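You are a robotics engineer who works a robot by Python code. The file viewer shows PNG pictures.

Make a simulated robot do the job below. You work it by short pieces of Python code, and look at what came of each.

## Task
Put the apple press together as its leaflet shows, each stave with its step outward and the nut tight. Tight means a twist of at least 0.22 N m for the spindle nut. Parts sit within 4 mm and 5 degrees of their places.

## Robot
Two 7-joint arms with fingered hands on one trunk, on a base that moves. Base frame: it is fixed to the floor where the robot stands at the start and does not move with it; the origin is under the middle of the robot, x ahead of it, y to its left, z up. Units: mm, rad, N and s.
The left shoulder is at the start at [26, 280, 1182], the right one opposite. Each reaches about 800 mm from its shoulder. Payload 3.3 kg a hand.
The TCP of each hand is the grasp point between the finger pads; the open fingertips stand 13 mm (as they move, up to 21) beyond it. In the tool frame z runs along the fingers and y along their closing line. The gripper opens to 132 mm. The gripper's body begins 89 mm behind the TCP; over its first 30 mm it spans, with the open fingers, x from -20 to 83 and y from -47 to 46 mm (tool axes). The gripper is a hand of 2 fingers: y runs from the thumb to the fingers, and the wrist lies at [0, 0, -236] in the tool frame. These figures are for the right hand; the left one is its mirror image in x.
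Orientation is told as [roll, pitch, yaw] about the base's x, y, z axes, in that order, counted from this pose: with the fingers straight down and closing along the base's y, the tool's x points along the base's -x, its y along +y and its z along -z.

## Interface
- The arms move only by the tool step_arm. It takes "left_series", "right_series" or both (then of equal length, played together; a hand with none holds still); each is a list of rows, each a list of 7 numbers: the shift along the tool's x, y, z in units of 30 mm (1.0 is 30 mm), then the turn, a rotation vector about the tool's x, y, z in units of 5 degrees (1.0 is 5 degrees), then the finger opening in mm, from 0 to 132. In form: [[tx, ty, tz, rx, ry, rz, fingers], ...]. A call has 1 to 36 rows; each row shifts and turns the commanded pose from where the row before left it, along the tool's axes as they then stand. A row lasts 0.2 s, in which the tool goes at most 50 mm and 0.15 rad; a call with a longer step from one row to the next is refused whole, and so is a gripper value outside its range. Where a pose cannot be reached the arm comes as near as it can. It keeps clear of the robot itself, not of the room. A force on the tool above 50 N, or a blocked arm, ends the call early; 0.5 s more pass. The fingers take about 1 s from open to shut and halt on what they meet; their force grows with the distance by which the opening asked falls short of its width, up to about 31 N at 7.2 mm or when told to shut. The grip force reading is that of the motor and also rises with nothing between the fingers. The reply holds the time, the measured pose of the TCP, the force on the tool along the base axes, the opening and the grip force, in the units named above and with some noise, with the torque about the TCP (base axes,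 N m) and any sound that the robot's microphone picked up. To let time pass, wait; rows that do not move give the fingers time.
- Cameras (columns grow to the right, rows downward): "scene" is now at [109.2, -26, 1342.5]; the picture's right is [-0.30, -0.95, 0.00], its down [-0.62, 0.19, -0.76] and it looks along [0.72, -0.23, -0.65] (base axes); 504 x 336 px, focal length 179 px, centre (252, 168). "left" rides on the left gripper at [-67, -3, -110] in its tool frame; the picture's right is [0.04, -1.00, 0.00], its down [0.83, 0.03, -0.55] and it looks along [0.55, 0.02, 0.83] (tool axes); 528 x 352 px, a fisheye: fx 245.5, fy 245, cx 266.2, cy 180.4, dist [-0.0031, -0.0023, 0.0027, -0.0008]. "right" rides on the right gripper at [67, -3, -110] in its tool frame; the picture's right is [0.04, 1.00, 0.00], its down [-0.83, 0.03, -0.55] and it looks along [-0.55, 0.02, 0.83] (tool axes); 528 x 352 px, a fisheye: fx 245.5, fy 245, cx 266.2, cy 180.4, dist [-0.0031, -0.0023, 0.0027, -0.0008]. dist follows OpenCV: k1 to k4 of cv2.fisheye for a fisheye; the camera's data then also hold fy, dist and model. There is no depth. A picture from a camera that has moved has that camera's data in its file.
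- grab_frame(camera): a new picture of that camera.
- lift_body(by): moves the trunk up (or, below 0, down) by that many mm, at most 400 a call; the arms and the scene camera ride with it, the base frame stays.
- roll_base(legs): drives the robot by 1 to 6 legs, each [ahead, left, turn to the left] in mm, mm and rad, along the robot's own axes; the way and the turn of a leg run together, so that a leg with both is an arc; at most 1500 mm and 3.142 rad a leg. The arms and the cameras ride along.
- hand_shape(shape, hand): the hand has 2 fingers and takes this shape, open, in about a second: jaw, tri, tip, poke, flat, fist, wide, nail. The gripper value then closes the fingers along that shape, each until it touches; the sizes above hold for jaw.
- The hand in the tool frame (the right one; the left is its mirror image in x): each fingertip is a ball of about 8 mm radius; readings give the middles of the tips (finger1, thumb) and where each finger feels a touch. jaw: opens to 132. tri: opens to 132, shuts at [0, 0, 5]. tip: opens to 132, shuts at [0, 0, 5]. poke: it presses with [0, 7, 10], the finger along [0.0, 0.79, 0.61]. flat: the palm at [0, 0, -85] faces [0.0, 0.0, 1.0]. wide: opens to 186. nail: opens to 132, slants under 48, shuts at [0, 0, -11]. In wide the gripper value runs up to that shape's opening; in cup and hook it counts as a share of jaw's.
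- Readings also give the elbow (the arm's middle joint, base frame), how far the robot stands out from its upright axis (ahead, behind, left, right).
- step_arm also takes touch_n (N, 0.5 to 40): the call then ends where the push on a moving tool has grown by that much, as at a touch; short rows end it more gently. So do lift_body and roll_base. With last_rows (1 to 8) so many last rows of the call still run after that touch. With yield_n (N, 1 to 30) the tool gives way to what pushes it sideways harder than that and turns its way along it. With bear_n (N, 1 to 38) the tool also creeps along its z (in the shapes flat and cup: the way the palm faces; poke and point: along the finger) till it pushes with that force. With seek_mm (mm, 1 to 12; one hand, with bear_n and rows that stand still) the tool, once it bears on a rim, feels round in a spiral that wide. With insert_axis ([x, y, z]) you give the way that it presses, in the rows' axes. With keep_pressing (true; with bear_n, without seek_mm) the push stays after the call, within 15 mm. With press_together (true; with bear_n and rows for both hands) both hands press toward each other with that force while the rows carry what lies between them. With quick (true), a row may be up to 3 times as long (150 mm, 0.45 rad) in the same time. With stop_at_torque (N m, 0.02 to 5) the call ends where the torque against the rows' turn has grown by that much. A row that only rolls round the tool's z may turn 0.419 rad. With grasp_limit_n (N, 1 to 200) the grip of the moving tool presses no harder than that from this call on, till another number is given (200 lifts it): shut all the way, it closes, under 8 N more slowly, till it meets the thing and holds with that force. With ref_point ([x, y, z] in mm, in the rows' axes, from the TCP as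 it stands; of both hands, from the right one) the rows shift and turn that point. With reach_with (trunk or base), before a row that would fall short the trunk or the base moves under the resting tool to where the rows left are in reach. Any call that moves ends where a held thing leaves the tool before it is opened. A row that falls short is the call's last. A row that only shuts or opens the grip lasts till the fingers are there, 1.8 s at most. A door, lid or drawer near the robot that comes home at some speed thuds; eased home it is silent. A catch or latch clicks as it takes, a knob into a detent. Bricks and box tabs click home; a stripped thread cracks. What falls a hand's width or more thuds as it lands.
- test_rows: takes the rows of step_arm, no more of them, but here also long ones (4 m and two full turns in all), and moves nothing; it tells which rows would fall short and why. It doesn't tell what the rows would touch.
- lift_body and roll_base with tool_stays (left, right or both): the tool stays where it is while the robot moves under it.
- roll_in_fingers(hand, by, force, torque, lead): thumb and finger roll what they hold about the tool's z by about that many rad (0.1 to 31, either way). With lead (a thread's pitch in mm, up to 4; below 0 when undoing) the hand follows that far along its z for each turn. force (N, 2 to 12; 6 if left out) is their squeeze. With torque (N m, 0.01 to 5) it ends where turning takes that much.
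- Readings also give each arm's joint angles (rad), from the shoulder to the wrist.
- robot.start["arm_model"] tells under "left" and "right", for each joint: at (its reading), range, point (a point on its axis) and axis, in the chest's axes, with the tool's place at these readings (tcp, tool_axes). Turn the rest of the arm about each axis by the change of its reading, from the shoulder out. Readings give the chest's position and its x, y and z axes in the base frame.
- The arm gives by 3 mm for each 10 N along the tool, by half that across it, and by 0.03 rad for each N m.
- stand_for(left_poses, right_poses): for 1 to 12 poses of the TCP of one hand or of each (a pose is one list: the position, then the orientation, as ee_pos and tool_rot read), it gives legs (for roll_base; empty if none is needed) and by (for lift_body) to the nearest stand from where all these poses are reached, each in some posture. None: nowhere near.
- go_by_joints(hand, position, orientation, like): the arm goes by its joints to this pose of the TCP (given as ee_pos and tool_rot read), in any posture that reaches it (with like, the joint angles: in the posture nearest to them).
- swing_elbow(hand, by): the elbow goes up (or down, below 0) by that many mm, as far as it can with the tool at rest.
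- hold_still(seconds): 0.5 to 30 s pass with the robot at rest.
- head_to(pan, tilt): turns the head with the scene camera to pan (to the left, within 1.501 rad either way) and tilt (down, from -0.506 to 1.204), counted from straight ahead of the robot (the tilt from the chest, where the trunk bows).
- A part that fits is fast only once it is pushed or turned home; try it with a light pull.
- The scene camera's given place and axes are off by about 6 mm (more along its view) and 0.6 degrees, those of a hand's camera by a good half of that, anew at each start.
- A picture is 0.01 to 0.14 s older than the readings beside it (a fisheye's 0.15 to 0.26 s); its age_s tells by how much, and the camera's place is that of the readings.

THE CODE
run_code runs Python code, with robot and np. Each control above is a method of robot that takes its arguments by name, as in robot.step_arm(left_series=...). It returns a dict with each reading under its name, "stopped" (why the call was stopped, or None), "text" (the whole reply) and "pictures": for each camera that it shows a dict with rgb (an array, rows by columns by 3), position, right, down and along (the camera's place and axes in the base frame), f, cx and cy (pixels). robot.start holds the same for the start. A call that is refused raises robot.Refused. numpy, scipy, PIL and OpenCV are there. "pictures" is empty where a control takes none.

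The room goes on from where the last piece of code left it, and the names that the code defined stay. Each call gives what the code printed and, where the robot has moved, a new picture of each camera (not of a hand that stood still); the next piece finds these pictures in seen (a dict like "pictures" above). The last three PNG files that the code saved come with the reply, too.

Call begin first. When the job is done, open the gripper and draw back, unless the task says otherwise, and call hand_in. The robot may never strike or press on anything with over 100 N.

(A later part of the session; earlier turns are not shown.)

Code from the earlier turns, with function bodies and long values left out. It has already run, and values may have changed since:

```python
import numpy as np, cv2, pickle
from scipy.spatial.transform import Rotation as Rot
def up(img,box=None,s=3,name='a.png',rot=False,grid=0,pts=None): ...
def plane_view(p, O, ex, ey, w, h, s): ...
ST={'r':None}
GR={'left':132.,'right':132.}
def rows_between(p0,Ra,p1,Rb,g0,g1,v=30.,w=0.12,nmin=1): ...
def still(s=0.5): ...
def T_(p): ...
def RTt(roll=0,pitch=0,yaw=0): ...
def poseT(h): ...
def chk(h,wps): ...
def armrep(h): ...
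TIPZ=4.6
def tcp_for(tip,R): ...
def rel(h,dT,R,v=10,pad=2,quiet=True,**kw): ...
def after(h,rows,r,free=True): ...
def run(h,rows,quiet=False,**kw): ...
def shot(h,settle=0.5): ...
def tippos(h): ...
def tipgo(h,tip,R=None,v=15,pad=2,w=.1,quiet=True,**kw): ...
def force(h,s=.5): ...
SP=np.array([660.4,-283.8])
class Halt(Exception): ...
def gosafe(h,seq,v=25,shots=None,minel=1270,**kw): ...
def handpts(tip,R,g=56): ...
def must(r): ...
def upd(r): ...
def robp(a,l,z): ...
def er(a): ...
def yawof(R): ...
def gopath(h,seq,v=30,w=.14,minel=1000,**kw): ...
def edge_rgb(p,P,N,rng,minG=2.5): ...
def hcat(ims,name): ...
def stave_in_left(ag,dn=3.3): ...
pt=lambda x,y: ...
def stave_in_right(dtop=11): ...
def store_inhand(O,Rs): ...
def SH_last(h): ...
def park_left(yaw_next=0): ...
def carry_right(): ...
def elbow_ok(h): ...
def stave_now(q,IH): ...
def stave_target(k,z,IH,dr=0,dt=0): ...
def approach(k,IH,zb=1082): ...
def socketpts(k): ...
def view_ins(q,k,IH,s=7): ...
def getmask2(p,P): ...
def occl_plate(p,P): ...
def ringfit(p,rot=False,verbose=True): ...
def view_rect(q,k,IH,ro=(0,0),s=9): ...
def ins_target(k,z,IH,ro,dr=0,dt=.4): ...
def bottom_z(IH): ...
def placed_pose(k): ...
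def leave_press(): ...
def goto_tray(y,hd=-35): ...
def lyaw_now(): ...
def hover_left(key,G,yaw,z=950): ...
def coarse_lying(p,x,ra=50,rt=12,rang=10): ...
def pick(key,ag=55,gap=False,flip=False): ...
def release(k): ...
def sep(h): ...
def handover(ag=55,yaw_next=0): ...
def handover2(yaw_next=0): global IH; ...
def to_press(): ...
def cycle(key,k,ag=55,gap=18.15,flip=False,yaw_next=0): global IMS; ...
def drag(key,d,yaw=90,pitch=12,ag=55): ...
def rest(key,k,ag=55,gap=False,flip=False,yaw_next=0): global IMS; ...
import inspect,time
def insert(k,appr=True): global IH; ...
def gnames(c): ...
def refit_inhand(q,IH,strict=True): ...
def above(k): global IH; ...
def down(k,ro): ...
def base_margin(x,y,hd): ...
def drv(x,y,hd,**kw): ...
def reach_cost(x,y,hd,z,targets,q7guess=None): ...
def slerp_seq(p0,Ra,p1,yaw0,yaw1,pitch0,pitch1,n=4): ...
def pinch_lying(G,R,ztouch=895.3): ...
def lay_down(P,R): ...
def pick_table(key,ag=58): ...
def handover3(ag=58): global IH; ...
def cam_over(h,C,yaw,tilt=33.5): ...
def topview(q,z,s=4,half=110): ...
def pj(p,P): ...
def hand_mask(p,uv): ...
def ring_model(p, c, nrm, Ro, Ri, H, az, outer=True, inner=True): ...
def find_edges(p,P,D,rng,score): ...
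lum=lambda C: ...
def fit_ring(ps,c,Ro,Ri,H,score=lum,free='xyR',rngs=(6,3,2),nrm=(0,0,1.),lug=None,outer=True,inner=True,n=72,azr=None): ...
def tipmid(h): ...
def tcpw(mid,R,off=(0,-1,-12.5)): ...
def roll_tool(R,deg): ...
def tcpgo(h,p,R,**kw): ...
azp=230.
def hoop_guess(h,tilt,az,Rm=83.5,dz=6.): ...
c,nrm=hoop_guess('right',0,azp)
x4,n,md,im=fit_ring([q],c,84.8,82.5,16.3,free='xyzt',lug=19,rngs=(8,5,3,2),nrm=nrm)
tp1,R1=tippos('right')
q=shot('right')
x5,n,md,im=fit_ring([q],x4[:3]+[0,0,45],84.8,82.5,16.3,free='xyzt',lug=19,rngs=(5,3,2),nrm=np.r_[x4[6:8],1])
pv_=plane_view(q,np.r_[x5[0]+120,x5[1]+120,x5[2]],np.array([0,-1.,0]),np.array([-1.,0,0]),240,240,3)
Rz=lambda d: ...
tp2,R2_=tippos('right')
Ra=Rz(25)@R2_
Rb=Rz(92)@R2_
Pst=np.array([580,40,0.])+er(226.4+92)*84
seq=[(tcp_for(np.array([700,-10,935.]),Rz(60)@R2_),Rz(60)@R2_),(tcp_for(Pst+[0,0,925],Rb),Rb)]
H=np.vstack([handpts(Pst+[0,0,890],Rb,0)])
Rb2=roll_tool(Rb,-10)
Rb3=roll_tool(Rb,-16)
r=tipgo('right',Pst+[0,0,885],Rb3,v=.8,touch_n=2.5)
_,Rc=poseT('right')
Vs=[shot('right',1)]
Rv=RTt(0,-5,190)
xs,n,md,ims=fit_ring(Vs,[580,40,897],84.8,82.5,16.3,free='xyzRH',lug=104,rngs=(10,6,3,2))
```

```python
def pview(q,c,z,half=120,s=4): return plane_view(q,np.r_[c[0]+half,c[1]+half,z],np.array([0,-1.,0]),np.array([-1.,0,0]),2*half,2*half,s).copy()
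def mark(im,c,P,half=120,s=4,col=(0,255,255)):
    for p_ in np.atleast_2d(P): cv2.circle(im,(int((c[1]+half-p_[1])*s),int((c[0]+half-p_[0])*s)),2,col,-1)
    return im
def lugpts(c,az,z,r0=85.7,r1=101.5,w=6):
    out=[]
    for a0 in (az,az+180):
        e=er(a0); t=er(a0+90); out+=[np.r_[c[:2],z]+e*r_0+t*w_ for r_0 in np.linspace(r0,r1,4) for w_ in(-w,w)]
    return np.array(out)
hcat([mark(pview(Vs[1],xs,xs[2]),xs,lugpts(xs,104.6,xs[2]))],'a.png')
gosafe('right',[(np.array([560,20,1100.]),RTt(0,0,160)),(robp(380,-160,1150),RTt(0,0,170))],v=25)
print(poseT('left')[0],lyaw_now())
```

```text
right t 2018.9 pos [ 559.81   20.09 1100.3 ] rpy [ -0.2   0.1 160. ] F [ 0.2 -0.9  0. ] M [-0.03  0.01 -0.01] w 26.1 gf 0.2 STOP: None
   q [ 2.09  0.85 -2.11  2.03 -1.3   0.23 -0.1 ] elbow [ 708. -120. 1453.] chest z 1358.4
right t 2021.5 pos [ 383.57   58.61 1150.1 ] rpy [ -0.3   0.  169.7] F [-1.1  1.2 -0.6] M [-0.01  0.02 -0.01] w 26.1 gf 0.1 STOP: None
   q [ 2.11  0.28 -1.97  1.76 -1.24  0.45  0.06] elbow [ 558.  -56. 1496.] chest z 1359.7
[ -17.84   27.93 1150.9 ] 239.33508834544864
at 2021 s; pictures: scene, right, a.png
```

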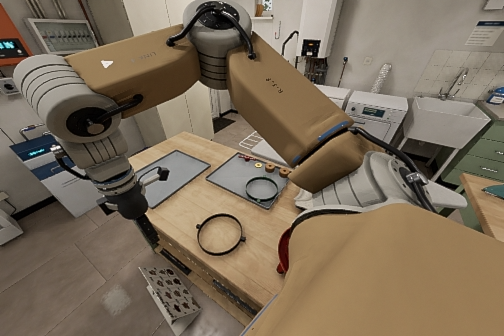

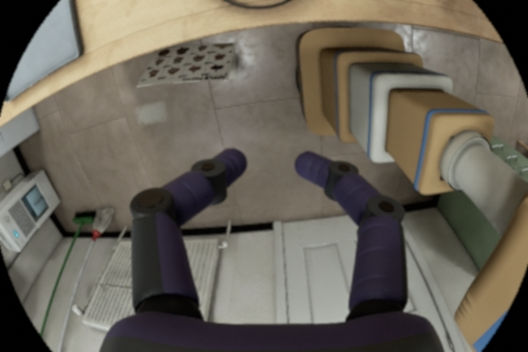

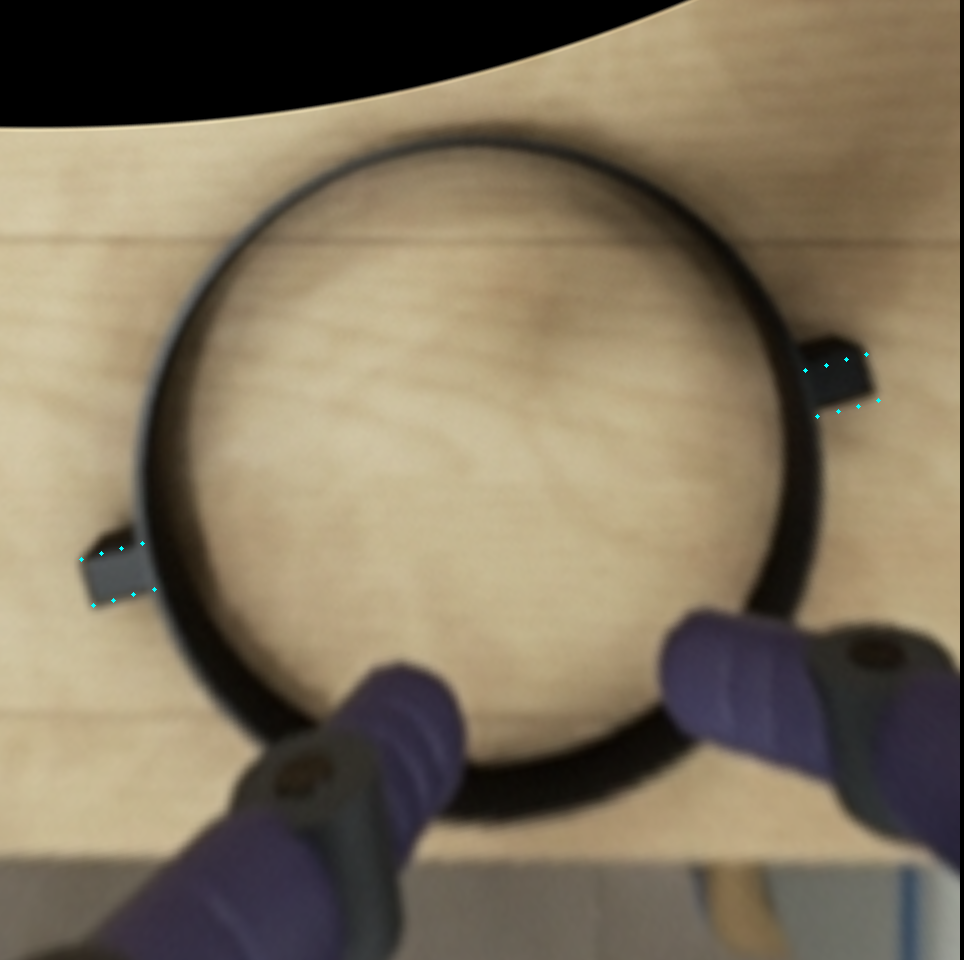

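```python
drv(120,-330,90); drv(120,-330,0); drv(150,-100,0); drv(195,-92,0); robot.head_to(pan=0.25,tilt=0.85)
LEAN=10; AZ=104.6; RL=RTt(0,LEAN,AZ); RRt=RTt(0,-LEAN,AZ); RG=94.6
def lugtips(c,z,rg=RG,az=AZ): return np.r_[c[:2],z]+er(az)*rg,np.r_[c[:2],z]-er(az)*rg
pl_,pr_=lugtips(xs,950)
print(poseT('left')[0],lyaw_now(),poseT('right')[0],yawof(poseT('right')[1]))
seqL=[(np.array([550,150,1080.]),RTt(0,5,125)),(tcp_for(pl_,RL),RL)]
seqR=[(np.array([570,-130,1150.]),RTt(0,-5,95)),(np.array([590,-50,1080.]),RRt),(tcp_for(pr_,RRt),RRt)]
print(chk('left',seqL+[(pl_-[0,0,60],RL)])); print(chk('right',seqR+[(pr_-[0,0,60],RRt)]))
H=handpts(pr_-[0,0,60],RRt,20); print('hand to press axis',np.linalg.norm(H[:,:2]-SP,axis=1).min())
```

```text
base [ 120.8 -336.    89.5] STOP None
base [ 122.9 -331.3   -0.1] STOP None
base [150. -98.  -0.] STOP None
base [196.7 -90.8  -0. ] STOP None
[ 544.74  150.29 1150.8 ] 149.82846342671027 [ 578.21 -253.21 1149.1 ] 80.27138709782834
every row is in reach
right hand would fall short: row 3, 4 (row 3: the arm would meet the robot's body; short by 70.0 mm and 0.0 rad; the last pose is in reach with the trunk moved by -150.0 mm; with reach_with the robot looks for a place from which the rows are in reach)
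hand to press axis 133.27393090662346
at 2033 s; pictures: scene, right, left
```

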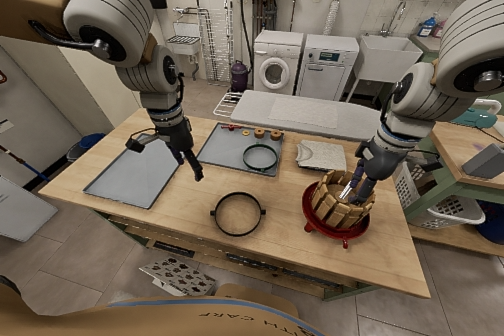

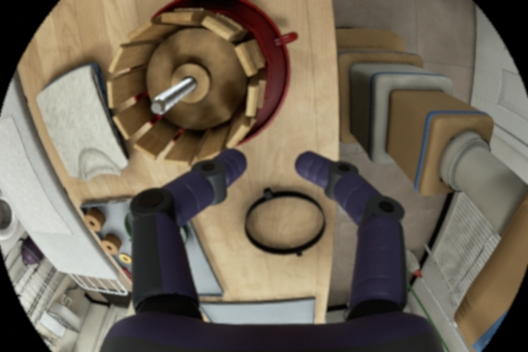

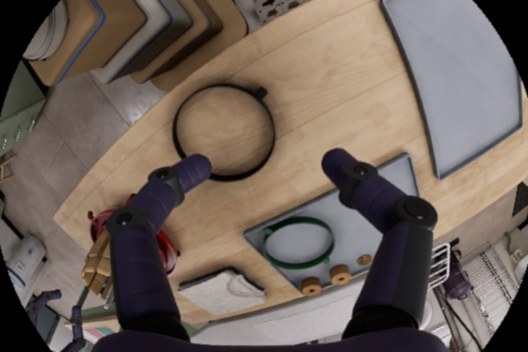

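```python
print([round(base_margin(*c_)) for c_ in [(160,-140,15),(155,-150,18),(150,-165,22)]])
drv(155,-155,0); drv(155,-155,18); robot.head_to(pan=0.1,tilt=0.85)
print(poseT('left')[0],lyaw_now(),poseT('right')[0],yawof(poseT('right')[1]))
seqL=[(np.array([530,170,1080.]),RTt(0,5,130)),(tcp_for(pl_,RL),RL)]
seqR=[(np.array([570,-120,1150.]),RTt(0,-5,100)),(np.array([590,-60,1080.]),RRt),(tcp_for(pr_,RRt),RRt)]
print(chk('left',seqL+[(pl_-[0,0,58],RL)])); print(chk('right',seqR+[(pr_-[0,0,58],RRt)]))
```

```text
[41, 44, 51]
base [ 148.7 -152.1   -0. ] STOP None
base [ 158.3 -159.1   18. ] STOP None
[ 419.65  180.27 1151.7 ] 167.8766339733312 [ 576.47 -192.14 1149.8 ] 98.09037452639694
every row is in reach
every row is in reach
at 2037 s; pictures: scene, right, left
```

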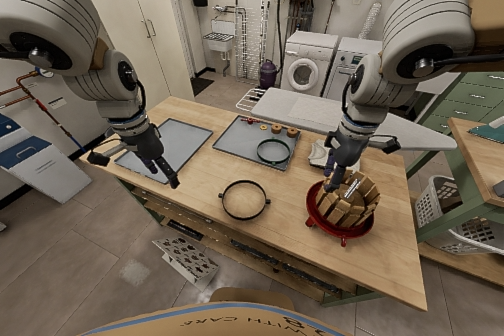

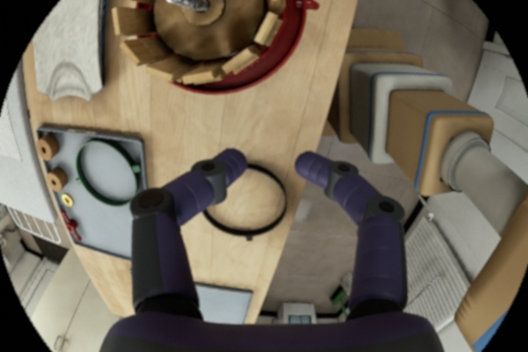

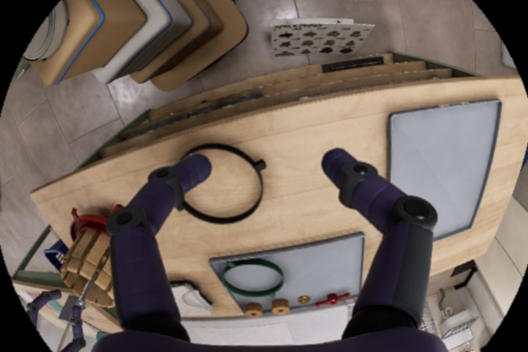

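```python
must(run('left',[[0,0,0,0,0,0,26.]]*3,quiet=True))
gopath('left',seqL,v=20); armrep('left'); gopath('right',seqR,v=20); armrep('right')
ql=shot('left',1); qr=shot('right',0); ims=[]
for q_ in (ql,qr):
    x_,n,md,im=fit_ring([q_],xs[:3],85.76,83.2,17.8,free='xy',lug=104.6); print(x_[:3],n,md)
    ims.append(mark(pview(q_,xs,xs[2],s=3),xs,lugpts(x_,104.6,xs[2]),s=3))
    if q_ is ql: cL=x_[:3]
    else: cR=x_[:3]
hcat(ims,'a.png')
```

```text
q [ 1.59  0.18 -2.21  1.13 -0.83  0.37 -0.55] elbow [ 359.  232. 1356.] chest z 1364.5
   q [ 1.55 -0.14 -2.18  0.94 -0.86  0.36 -0.28] elbow [ 514. -266. 1342.] chest z 1363.6
[582.18  42.62 897.54] [91] 0.2104706458393174
[581.79  43.36 897.54] [92] 0.21228530209820723
at 2048 s; pictures: scene, right, left, a.png
```

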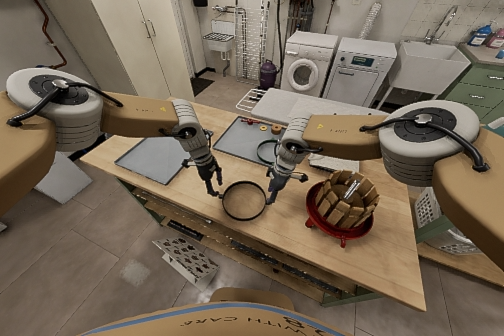

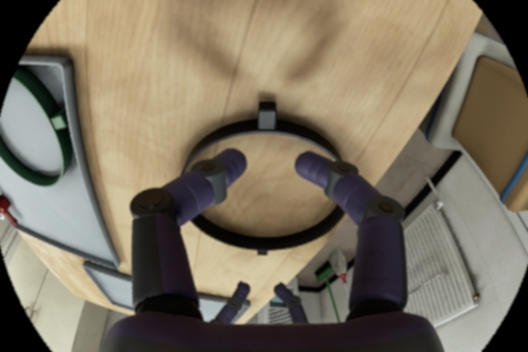

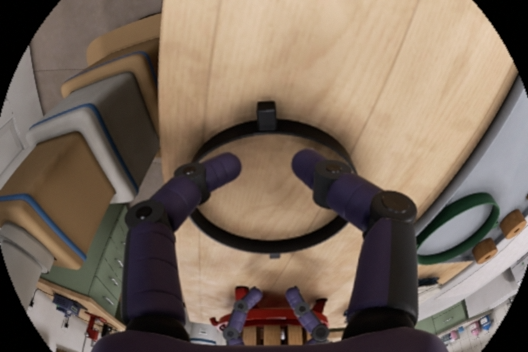

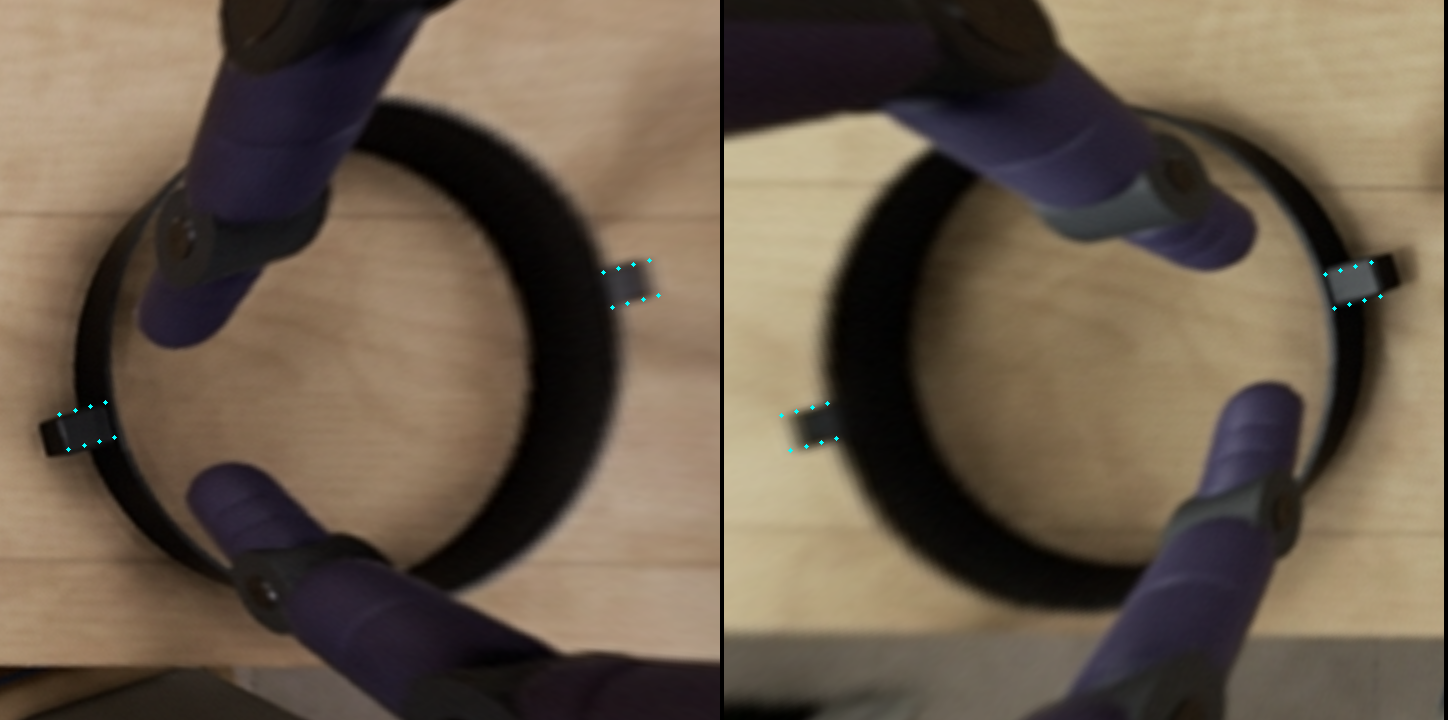

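```python
import dis
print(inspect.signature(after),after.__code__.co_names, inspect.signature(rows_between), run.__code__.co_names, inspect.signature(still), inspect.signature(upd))
RG=94.0
tl_,_=lugtips(cL,0,RG); _,tr_=lugtips(cR,0,RG)
for h_,t_,R_ in(('left',tl_,RL),('right',tr_,RRt)):
    must(tipgo(h_,t_+[0,0,908],R_,v=8,touch_n=2.5)); shot(h_)
    r=tipgo(h_,t_+[0,0,885],R_,v=1.2,touch_n=2); print(h_,tippos(h_)[0]-t_); assert r['stopped'] and tippos(h_)[0][2]<893
    must(rel(h_,[0,0,1.2],R_,v=1.2))
ql=shot('left'); qr=shot('right',0)
hcat([up(ql,(180,90,360,240),4,None),up(qr,(180,90,360,240),4,None)],'a.png')
for q_ in (ql,qr):
    x_,n,md,im=fit_ring([q_],xs[:3],85.76,83.2,17.8,free='xy',lug=104.6); tp=q_['tcp']+TIPZ*q_['Rt'][:,2]; d=tp-x_[:3]; print(x_[:3],n,md,'r,t,z',d@er(AZ),d@er(AZ+90),d[2])
```

```text
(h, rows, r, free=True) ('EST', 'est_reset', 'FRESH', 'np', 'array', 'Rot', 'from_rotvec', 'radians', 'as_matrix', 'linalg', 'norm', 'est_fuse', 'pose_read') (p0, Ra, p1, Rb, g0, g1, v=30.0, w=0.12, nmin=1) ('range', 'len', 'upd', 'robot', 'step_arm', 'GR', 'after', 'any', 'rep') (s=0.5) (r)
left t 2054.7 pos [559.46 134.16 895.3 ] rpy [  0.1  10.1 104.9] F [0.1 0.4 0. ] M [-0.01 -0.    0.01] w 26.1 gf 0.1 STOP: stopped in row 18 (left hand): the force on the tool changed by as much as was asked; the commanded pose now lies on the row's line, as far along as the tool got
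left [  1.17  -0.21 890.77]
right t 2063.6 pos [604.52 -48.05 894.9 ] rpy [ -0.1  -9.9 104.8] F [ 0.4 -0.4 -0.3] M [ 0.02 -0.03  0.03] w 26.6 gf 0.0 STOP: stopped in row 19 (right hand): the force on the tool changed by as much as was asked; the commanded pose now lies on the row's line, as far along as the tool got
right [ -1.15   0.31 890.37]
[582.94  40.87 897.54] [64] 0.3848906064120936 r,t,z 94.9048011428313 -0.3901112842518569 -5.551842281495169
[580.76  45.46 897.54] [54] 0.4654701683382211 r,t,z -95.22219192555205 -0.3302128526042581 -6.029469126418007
at 2065 s; pictures: scene, right, left, a.png
```

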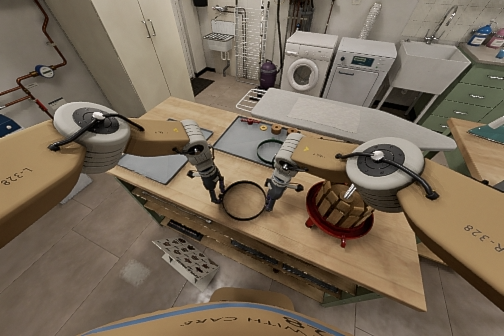

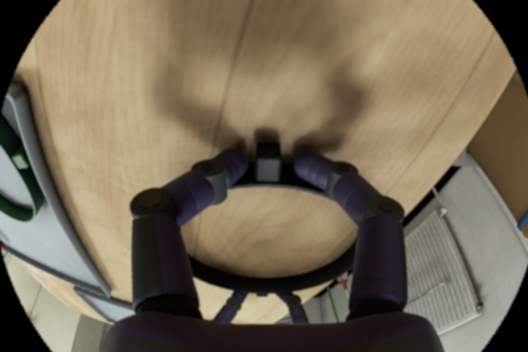

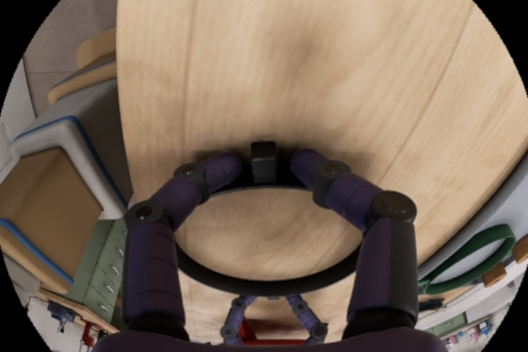

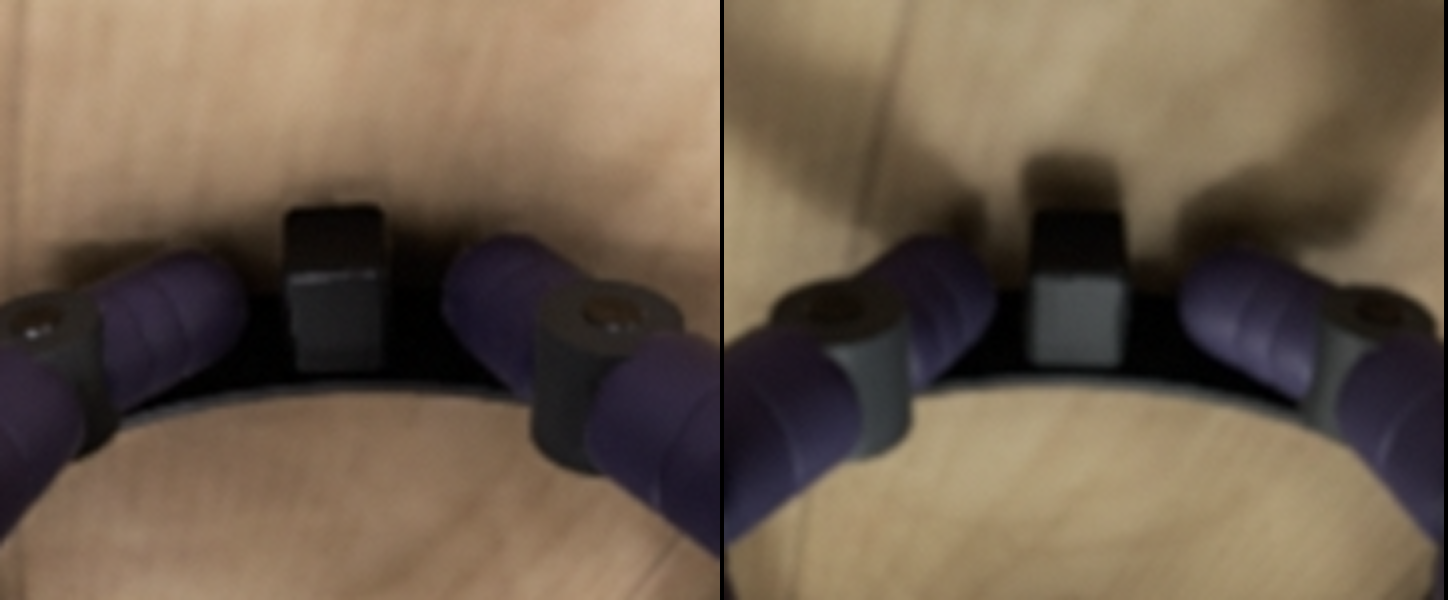

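```python
def run2(rl,rr_,**kw):
    r=upd(robot.step_arm(left_series=[[float(v) for v in x_] for x_ in rl],right_series=[[float(v) for v in x_] for x_ in rr_],**kw))
    GR['left']=float(rl[-1][6]); GR['right']=float(rr_[-1][6]); free=not any(k_ in kw for k_ in('bear_n','yield_n'))
    after('left',rl,r,free); after('right',rr_,r,free)
    if r['stopped']: print('STOP',r['stopped'][:110])
    return r
def move2(dL,dR=None,v=5,pad=2,**kw):
    dL=np.array(dL,float); dR=dL if dR is None else np.array(dR,float); n=max(1,int(np.ceil(max(np.linalg.norm(dL),np.linalg.norm(dR))/v)))
    assert n+pad<=36
    rows=lambda h,d:[list(poseT(h)[1].T@d/n/30)+[0,0,0,GR[h]]]*n+[[0,0,0,0,0,0,GR[h]]]*pad
    return run2(rows('left',dL),rows('right',dR),**kw)
def grip2(g,n=2,**kw): return run2([[0,0,0,0,0,0,g]]*n,[[0,0,0,0,0,0,g]]*n,**kw)
def st2():
    still(.6); r=ST['r']
    for h in('left','right'): print(h,tippos(h)[0].round(1),'F',T_(r[h+'_contact_force']).round(1),'w',r[h+'_width'],'gf',r[h+'_gripper_force'],r.get(h+'_touch'))
move2(np.r_[(-er(AZ)*.7)[:2],-1.2],np.r_[(er(AZ)*.7)[:2],-1.2],v=1); st2()
grip2(18,grasp_limit_n=25); grip2(13); grip2(2,4); st2()
move2([0,0,10],v=1.5); st2()
ql=shot('left'); qr=shot('right',0); hcat([up(ql,(180,90,360,240),4,None),up(qr,(180,90,360,240),4,None)],'a.png')
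```

```text
left [559.3 131.9 890.7] F [ 0.1 -0.9  0.5] w 26.1 gf 0.0 None
right [604.8 -46.2 890.5] F [ 0.2 -0.9  0.4] w 26.2 gf 0.0 None
left [559.3 131.9 890.7] F [ 1.7 -0.6  0.2] w 13.5 gf 22.9 [[-0.1, 5.4, 2.7], [0.4, -7.8, 3.6]]
right [604.8 -46.2 890.5] F [-0.3 -0.4  0.1] w 14.5 gf 25.1 [[0.6, 6.4, 3.1], [-0.7, -8.0, 3.4]]
left [559.3 131.8 900.6] F [ 0.3 -0.8 -1.7] w 13.5 gf 23.2 [[0.0, 6.5, 3.5], [-0.7, -7.7, 4.1]]
right [604.8 -46.3 900.6] F [-0.2  1.1 -1. ] w 14.4 gf 25.1 [[-0.1, 5.4, 2.3], [0.2, -7.3, 3.1]]
at 2074 s; pictures: scene, right, left, a.png
```

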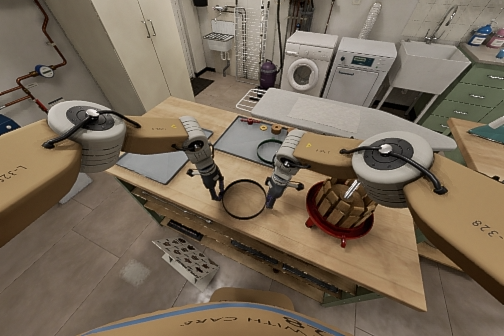

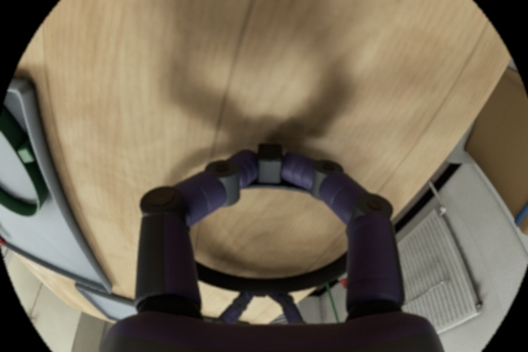

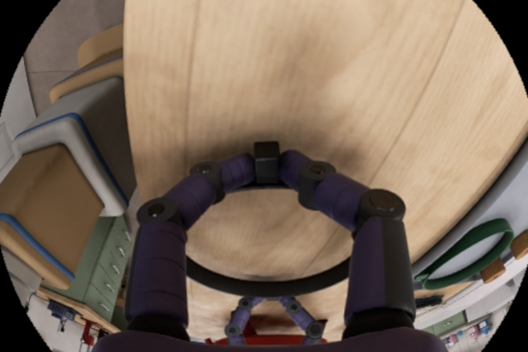

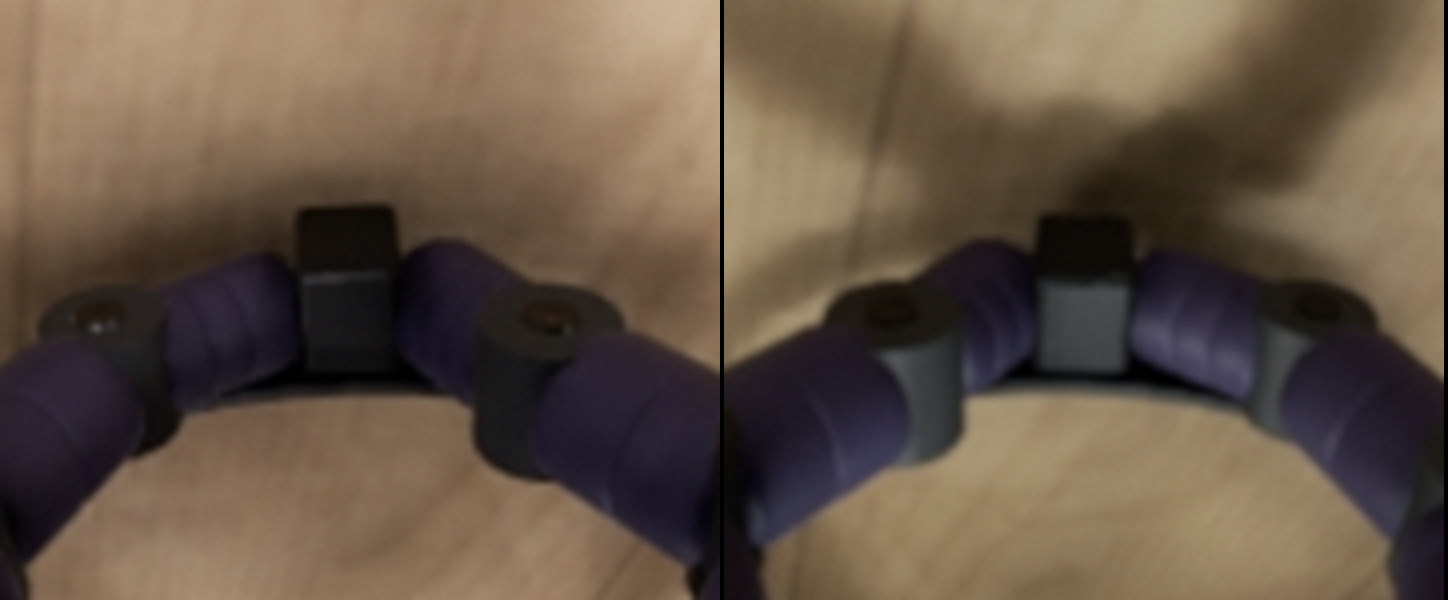

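```python
def chk2(ds):
    rows=lambda h:[list(poseT(h)[1].T@np.array(d,float)/30)+[0,0,0,GR[h]] for d in ds]
    return robot.test_rows(left_series=rows('left'),right_series=rows('right'))['text'].split('\nleft fingertips')[0][:400]
def held2():
    r=ST['r']
    for h in('left','right'):
        if not(r.get(h+'_touch') and all(t is not None for t in r[h+'_touch']) and r[h+'_gripper_force']>15 and 24<sep(h)<32): raise Halt(h+' grip changed')
print(chk2([[0,0,80]]*3))
must(move2([0,0,110],v=5)); st2(); held2()
must(move2([0,0,120],v=5)); st2(); held2(); armrep('left'); armrep('right')
ql=shot('left'); qr=shot('right',0); hcat([up(ql,(180,90,360,240),4,None),up(qr,(180,90,360,240),4,None)],'a.png')
```

```text
every row is in reach
left [ 559.5  131.7 1010.8] F [-1.3  0.1 -0.9] w 12.4 gf 25.1 [[-0.2, 5.3, 2.4], [-0.4, -8.1, 4.0]]
right [ 604.7  -46.8 1010.3] F [ 1.  -1.2 -1.2] w 14.4 gf 25.1 [[-0.1, 5.2, 3.3], [0.6, -8.1, 2.8]]
Traceback (most recent call last):
  File "code175", line 9, in <module>
    must(move2([0,0,110],v=5)); st2(); held2()
                                       ~~~~~^^
  File "code175", line 7, in held2
    if not(r.get(h+'_touch') and all(t is not None for t in r[h+'_touch']) and r[h+'_gripper_force']>15 and 24<sep(h)<32): raise Halt(h+' grip changed')
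                                                                                                                           ^^^^^^^^^^^^^^^^^^^^^^^^^^^^^
Halt: right grip changed
at 2079 s; pictures: scene, right, left
```

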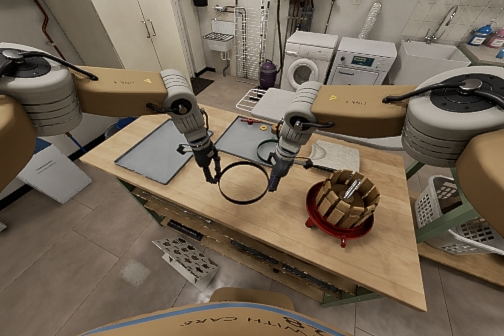

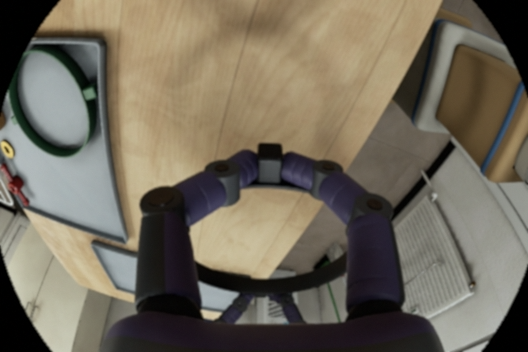

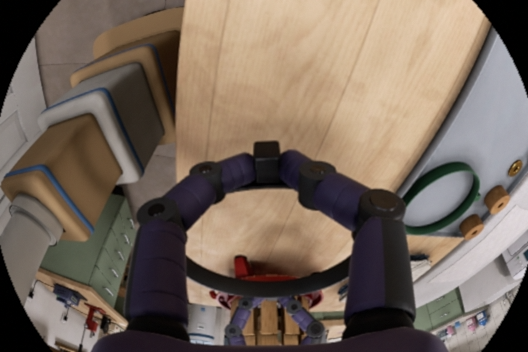

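```python
print(sep('left'),sep('right'))
def held2():
    r=ST['r']
    for h in('left','right'):
        if not(r.get(h+'_touch') and all(t is not None for t in r[h+'_touch']) and r[h+'_gripper_force']>15 and 21<sep(h)<32 and max(t[2] for t in r[h+'_touch'])<7.5): raise Halt(h+' grip changed')
must(move2([0,0,120],v=5)); st2(); held2(); armrep('left'); armrep('right')
assert min(tippos('left')[0][2],tippos('right')[0][2])>1125
drv(160,-300,18); st2(); held2()
drv(180,-465,18); st2(); held2(); robot.head_to(pan=0.0,tilt=0.75)
ql=shot('left'); qr=shot('right',0); hcat([up(ql,(180,90,360,240),4,None),up(qr,(180,90,360,240),4,None)],'a.png')
mid=(tippos('left')[0]+tippos('right')[0])/2; print(mid, chk2([np.r_[SP-mid[:2],0],[0,0,-90],[0,0,-85]]))
```

```text
24.1 23.8
left [ 559.3  131.4 1130.9] F [-1.1  4.  -1.7] w 12.4 gf 25.6 [[0.7, 5.6, 3.0], [-0.1, -8.3, 4.0]]
right [ 604.3  -47.1 1130.7] F [ 1.3 -3.5 -1.9] w 14.4 gf 25.0 [[0.1, 5.9, 3.3], [0.2, -8.0, 3.0]]
   q [ 1.93  0.25 -1.96  1.26 -1.23  0.51 -0.57] elbow [ 337.  242. 1452.] chest z 1363.0
   q [ 1.93 -0.08 -1.97  1.09 -1.17  0.56 -0.27] elbow [ 509. -286. 1454.] chest z 1363.0
base [ 164.8 -303.6   18. ] STOP None
left [ 561.8  -12.2 1132.7] F [-0.1  3.2 -2.4] w 12.4 gf 24.9 [[-0.1, 5.9, 4.1], [0.2, -8.1, 4.4]]
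right [ 605.5 -189.3 1130.5] F [ 1.6 -5.1 -1.7] w 14.4 gf 25.3 [[-0.3, 4.8, 2.7], [0.1, -7.6, 3.1]]
base [ 176.8 -458.2   17.9] STOP None
left [ 576.3 -174.6 1130.4] F [-2.   4.3 -0.4] w 12.4 gf 25.2 [[0.1, 5.9, 2.8], [-0.1, -8.6, 3.6]]
right [ 621.1 -352.8 1129.5] F [ 1.5 -4.  -2.1] w 14.4 gf 24.9 [[-0.4, 5.8, 2.7], [0.7, -7.6, 2.6]]
[ 598.98 -261.98 1129.95] every row is in reach
at 2092 s; pictures: scene, right, left, a.png
```

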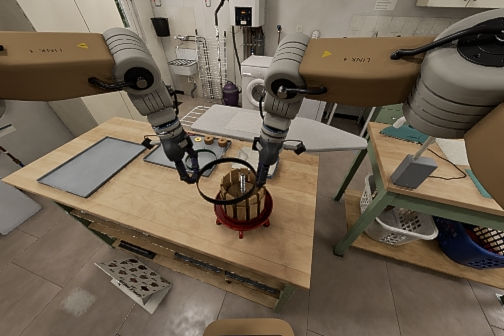

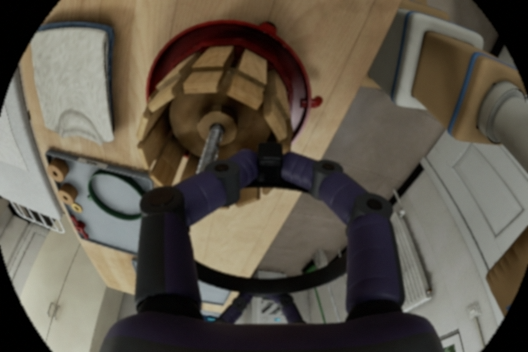

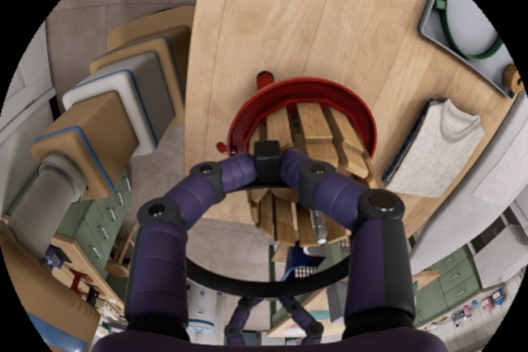

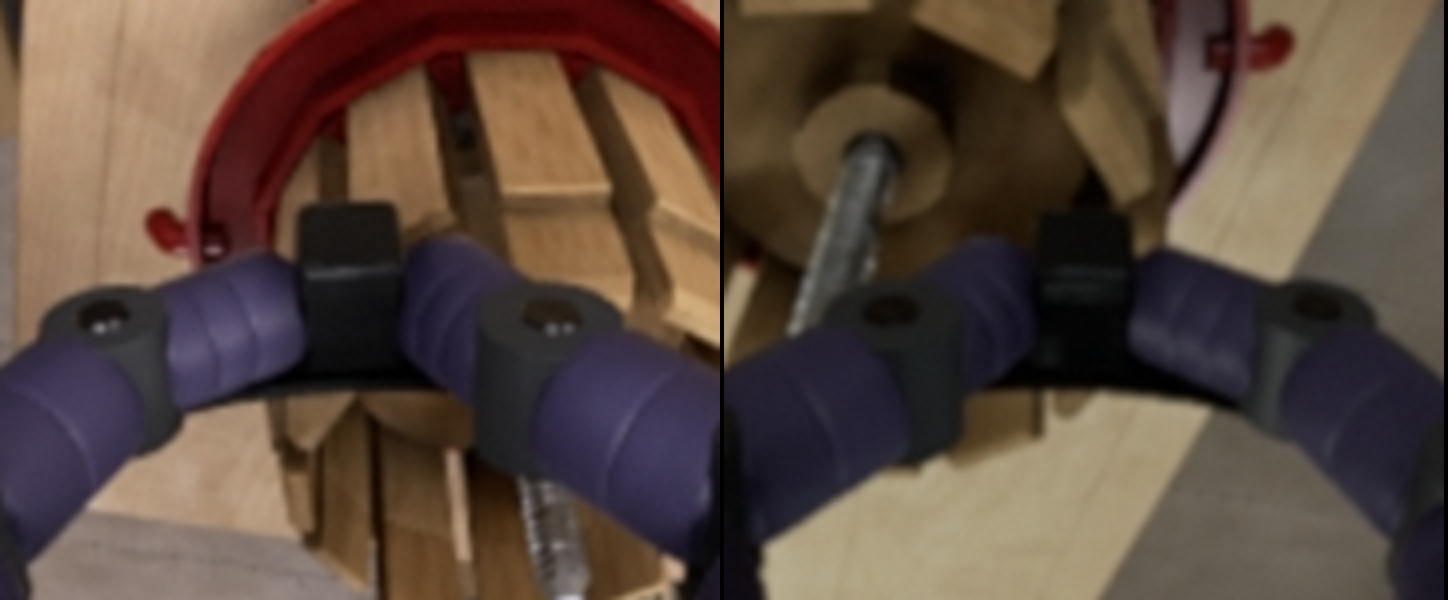

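```python
def mid2(): return (tippos('left')[0]+tippos('right')[0])/2
must(move2(np.r_[SP+[-.3,-.7]-mid2()[:2],0],v=5)); held2()
must(move2([0,0,1074-mid2()[2]],v=4,touch_n=3)); st2(); held2(); print(mid2())
ql=shot('left'); qr=shot('right',0)
def ov(q,c,s=3,box=(130,20,400,320)):
    im=cv2.resize(q['rgb'],None,fx=s,fy=s,interpolation=cv2.INTER_CUBIC)
    P=[]
    for k_ in range(12):
        O,Rs=placed_pose(k_); O=O+np.r_[c[:2]-SP,0]; P+=[O+Rs@v_ for v_ in([-14,13.6,98],[14,13.6,98],[-14,0,128],[14,0,128])]
    P+=[np.r_[c[:2],1098]]
    for u,v in pj(q,np.array(P)): cv2.circle(im,(int((u+.5)*s),int((v+.5)*s)),2,(0,255,255),-1)
    return im[box[1]*s:box[3]*s,box[0]*s:box[2]*s]
hcat([ov(ql,SP),ov(qr,SP)],'a.png')
```

```text
left [ 639.  -195.3 1074.6] F [-1.6  6.9 -1.9] w 12.2 gf 25.5 [[0.2, 6.2, 2.9], [-0.6, -8.0, 4.5]]
right [ 682.9 -372.5 1073.9] F [ 2.  -6.4 -1.3] w 14.4 gf 25.5 [[-0.1, 6.1, 2.9], [0.1, -8.1, 3.2]]
[ 660.93 -283.89 1074.24]
at 2100 s; pictures: scene, right, left, a.png
```

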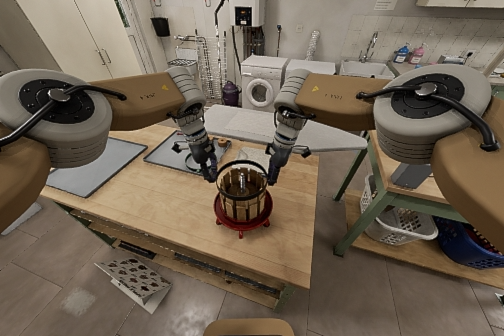

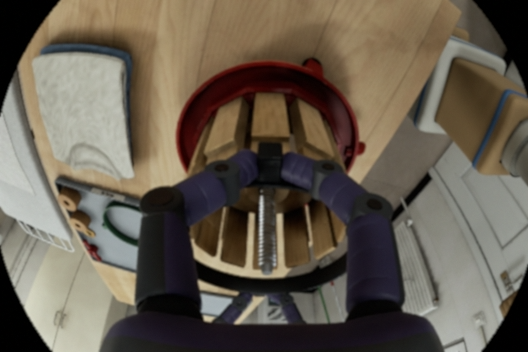

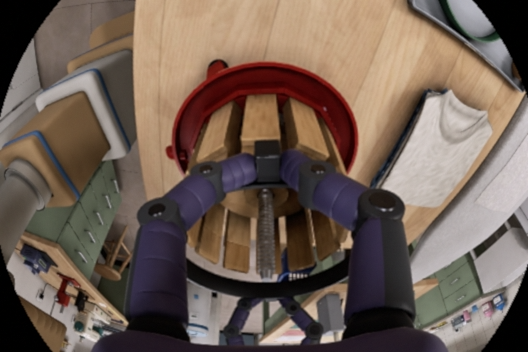

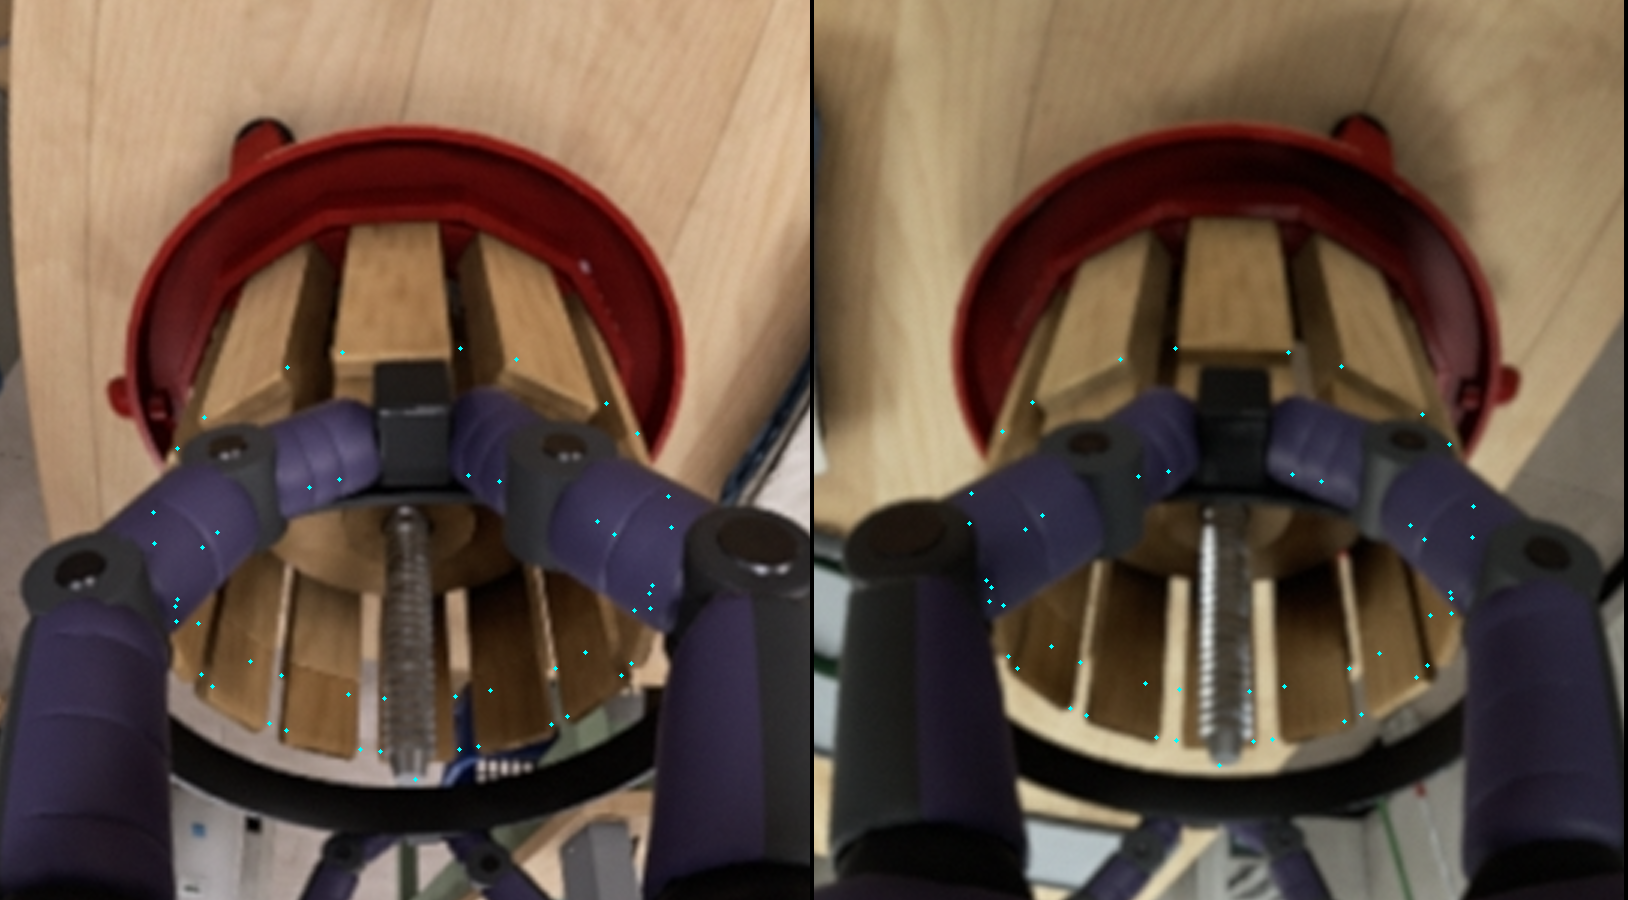

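```python
def relax2():
    still(.6); r=ST['r']; d=(T_(r['left_contact_force'])-T_(r['right_contact_force']))/2; d[2]=0
    if np.linalg.norm(d)>1.5: must(move2(d*.13,-d*.13,v=1))
relax2(); must(move2([-1.6,-.8,0],v=1)); st2()
must(move2([0,0,1046-mid2()[2]],v=3,touch_n=3)); st2()
r=move2([0,0,1018-mid2()[2]],v=1,touch_n=3); st2(); held2(); print(mid2())
ql=shot('left'); qr=shot('right',0); hcat([up(ql,(130,20,400,320),3,None),up(qr,(130,20,400,320),3,None)],'a.png')
```

```text
left [ 637.4 -195.1 1074.7] F [-1.1  4.  -0.8] w 12.2 gf 24.7 [[0.2, 6.8, 2.5], [0.3, -7.6, 4.0]]
right [ 682.  -374.  1074.3] F [ 1.5 -3.6 -1.5] w 14.4 gf 24.8 [[0.1, 5.8, 2.8], [0.1, -8.2, 3.2]]
left [ 637.5 -195.5 1046.1] F [-1.9  3.5 -1. ] w 12.2 gf 24.6 [[0.1, 5.1, 2.8], [0.1, -8.3, 3.3]]
right [ 681.6 -374.  1045.8] F [ 1.6 -3.7 -0.9] w 14.7 gf 25.1 [[-0.3, 6.1, 3.5], [-0.7, -7.8, 2.9]]
left [ 637.1 -196.  1017.8] F [-1.1  1.5 -1.3] w 12.1 gf 25.3 [[-0.1, 6.6, 3.1], [0.3, -7.9, 4.1]]
right [ 681.4 -373.8 1017.8] F [ 1.  -0.9 -1.7] w 14.6 gf 25.0 [[0.6, 6.4, 2.4], [0.0, -8.6, 3.2]]
[ 659.27 -284.9  1017.81]
at 2114 s; pictures: scene, right, left, a.png
```

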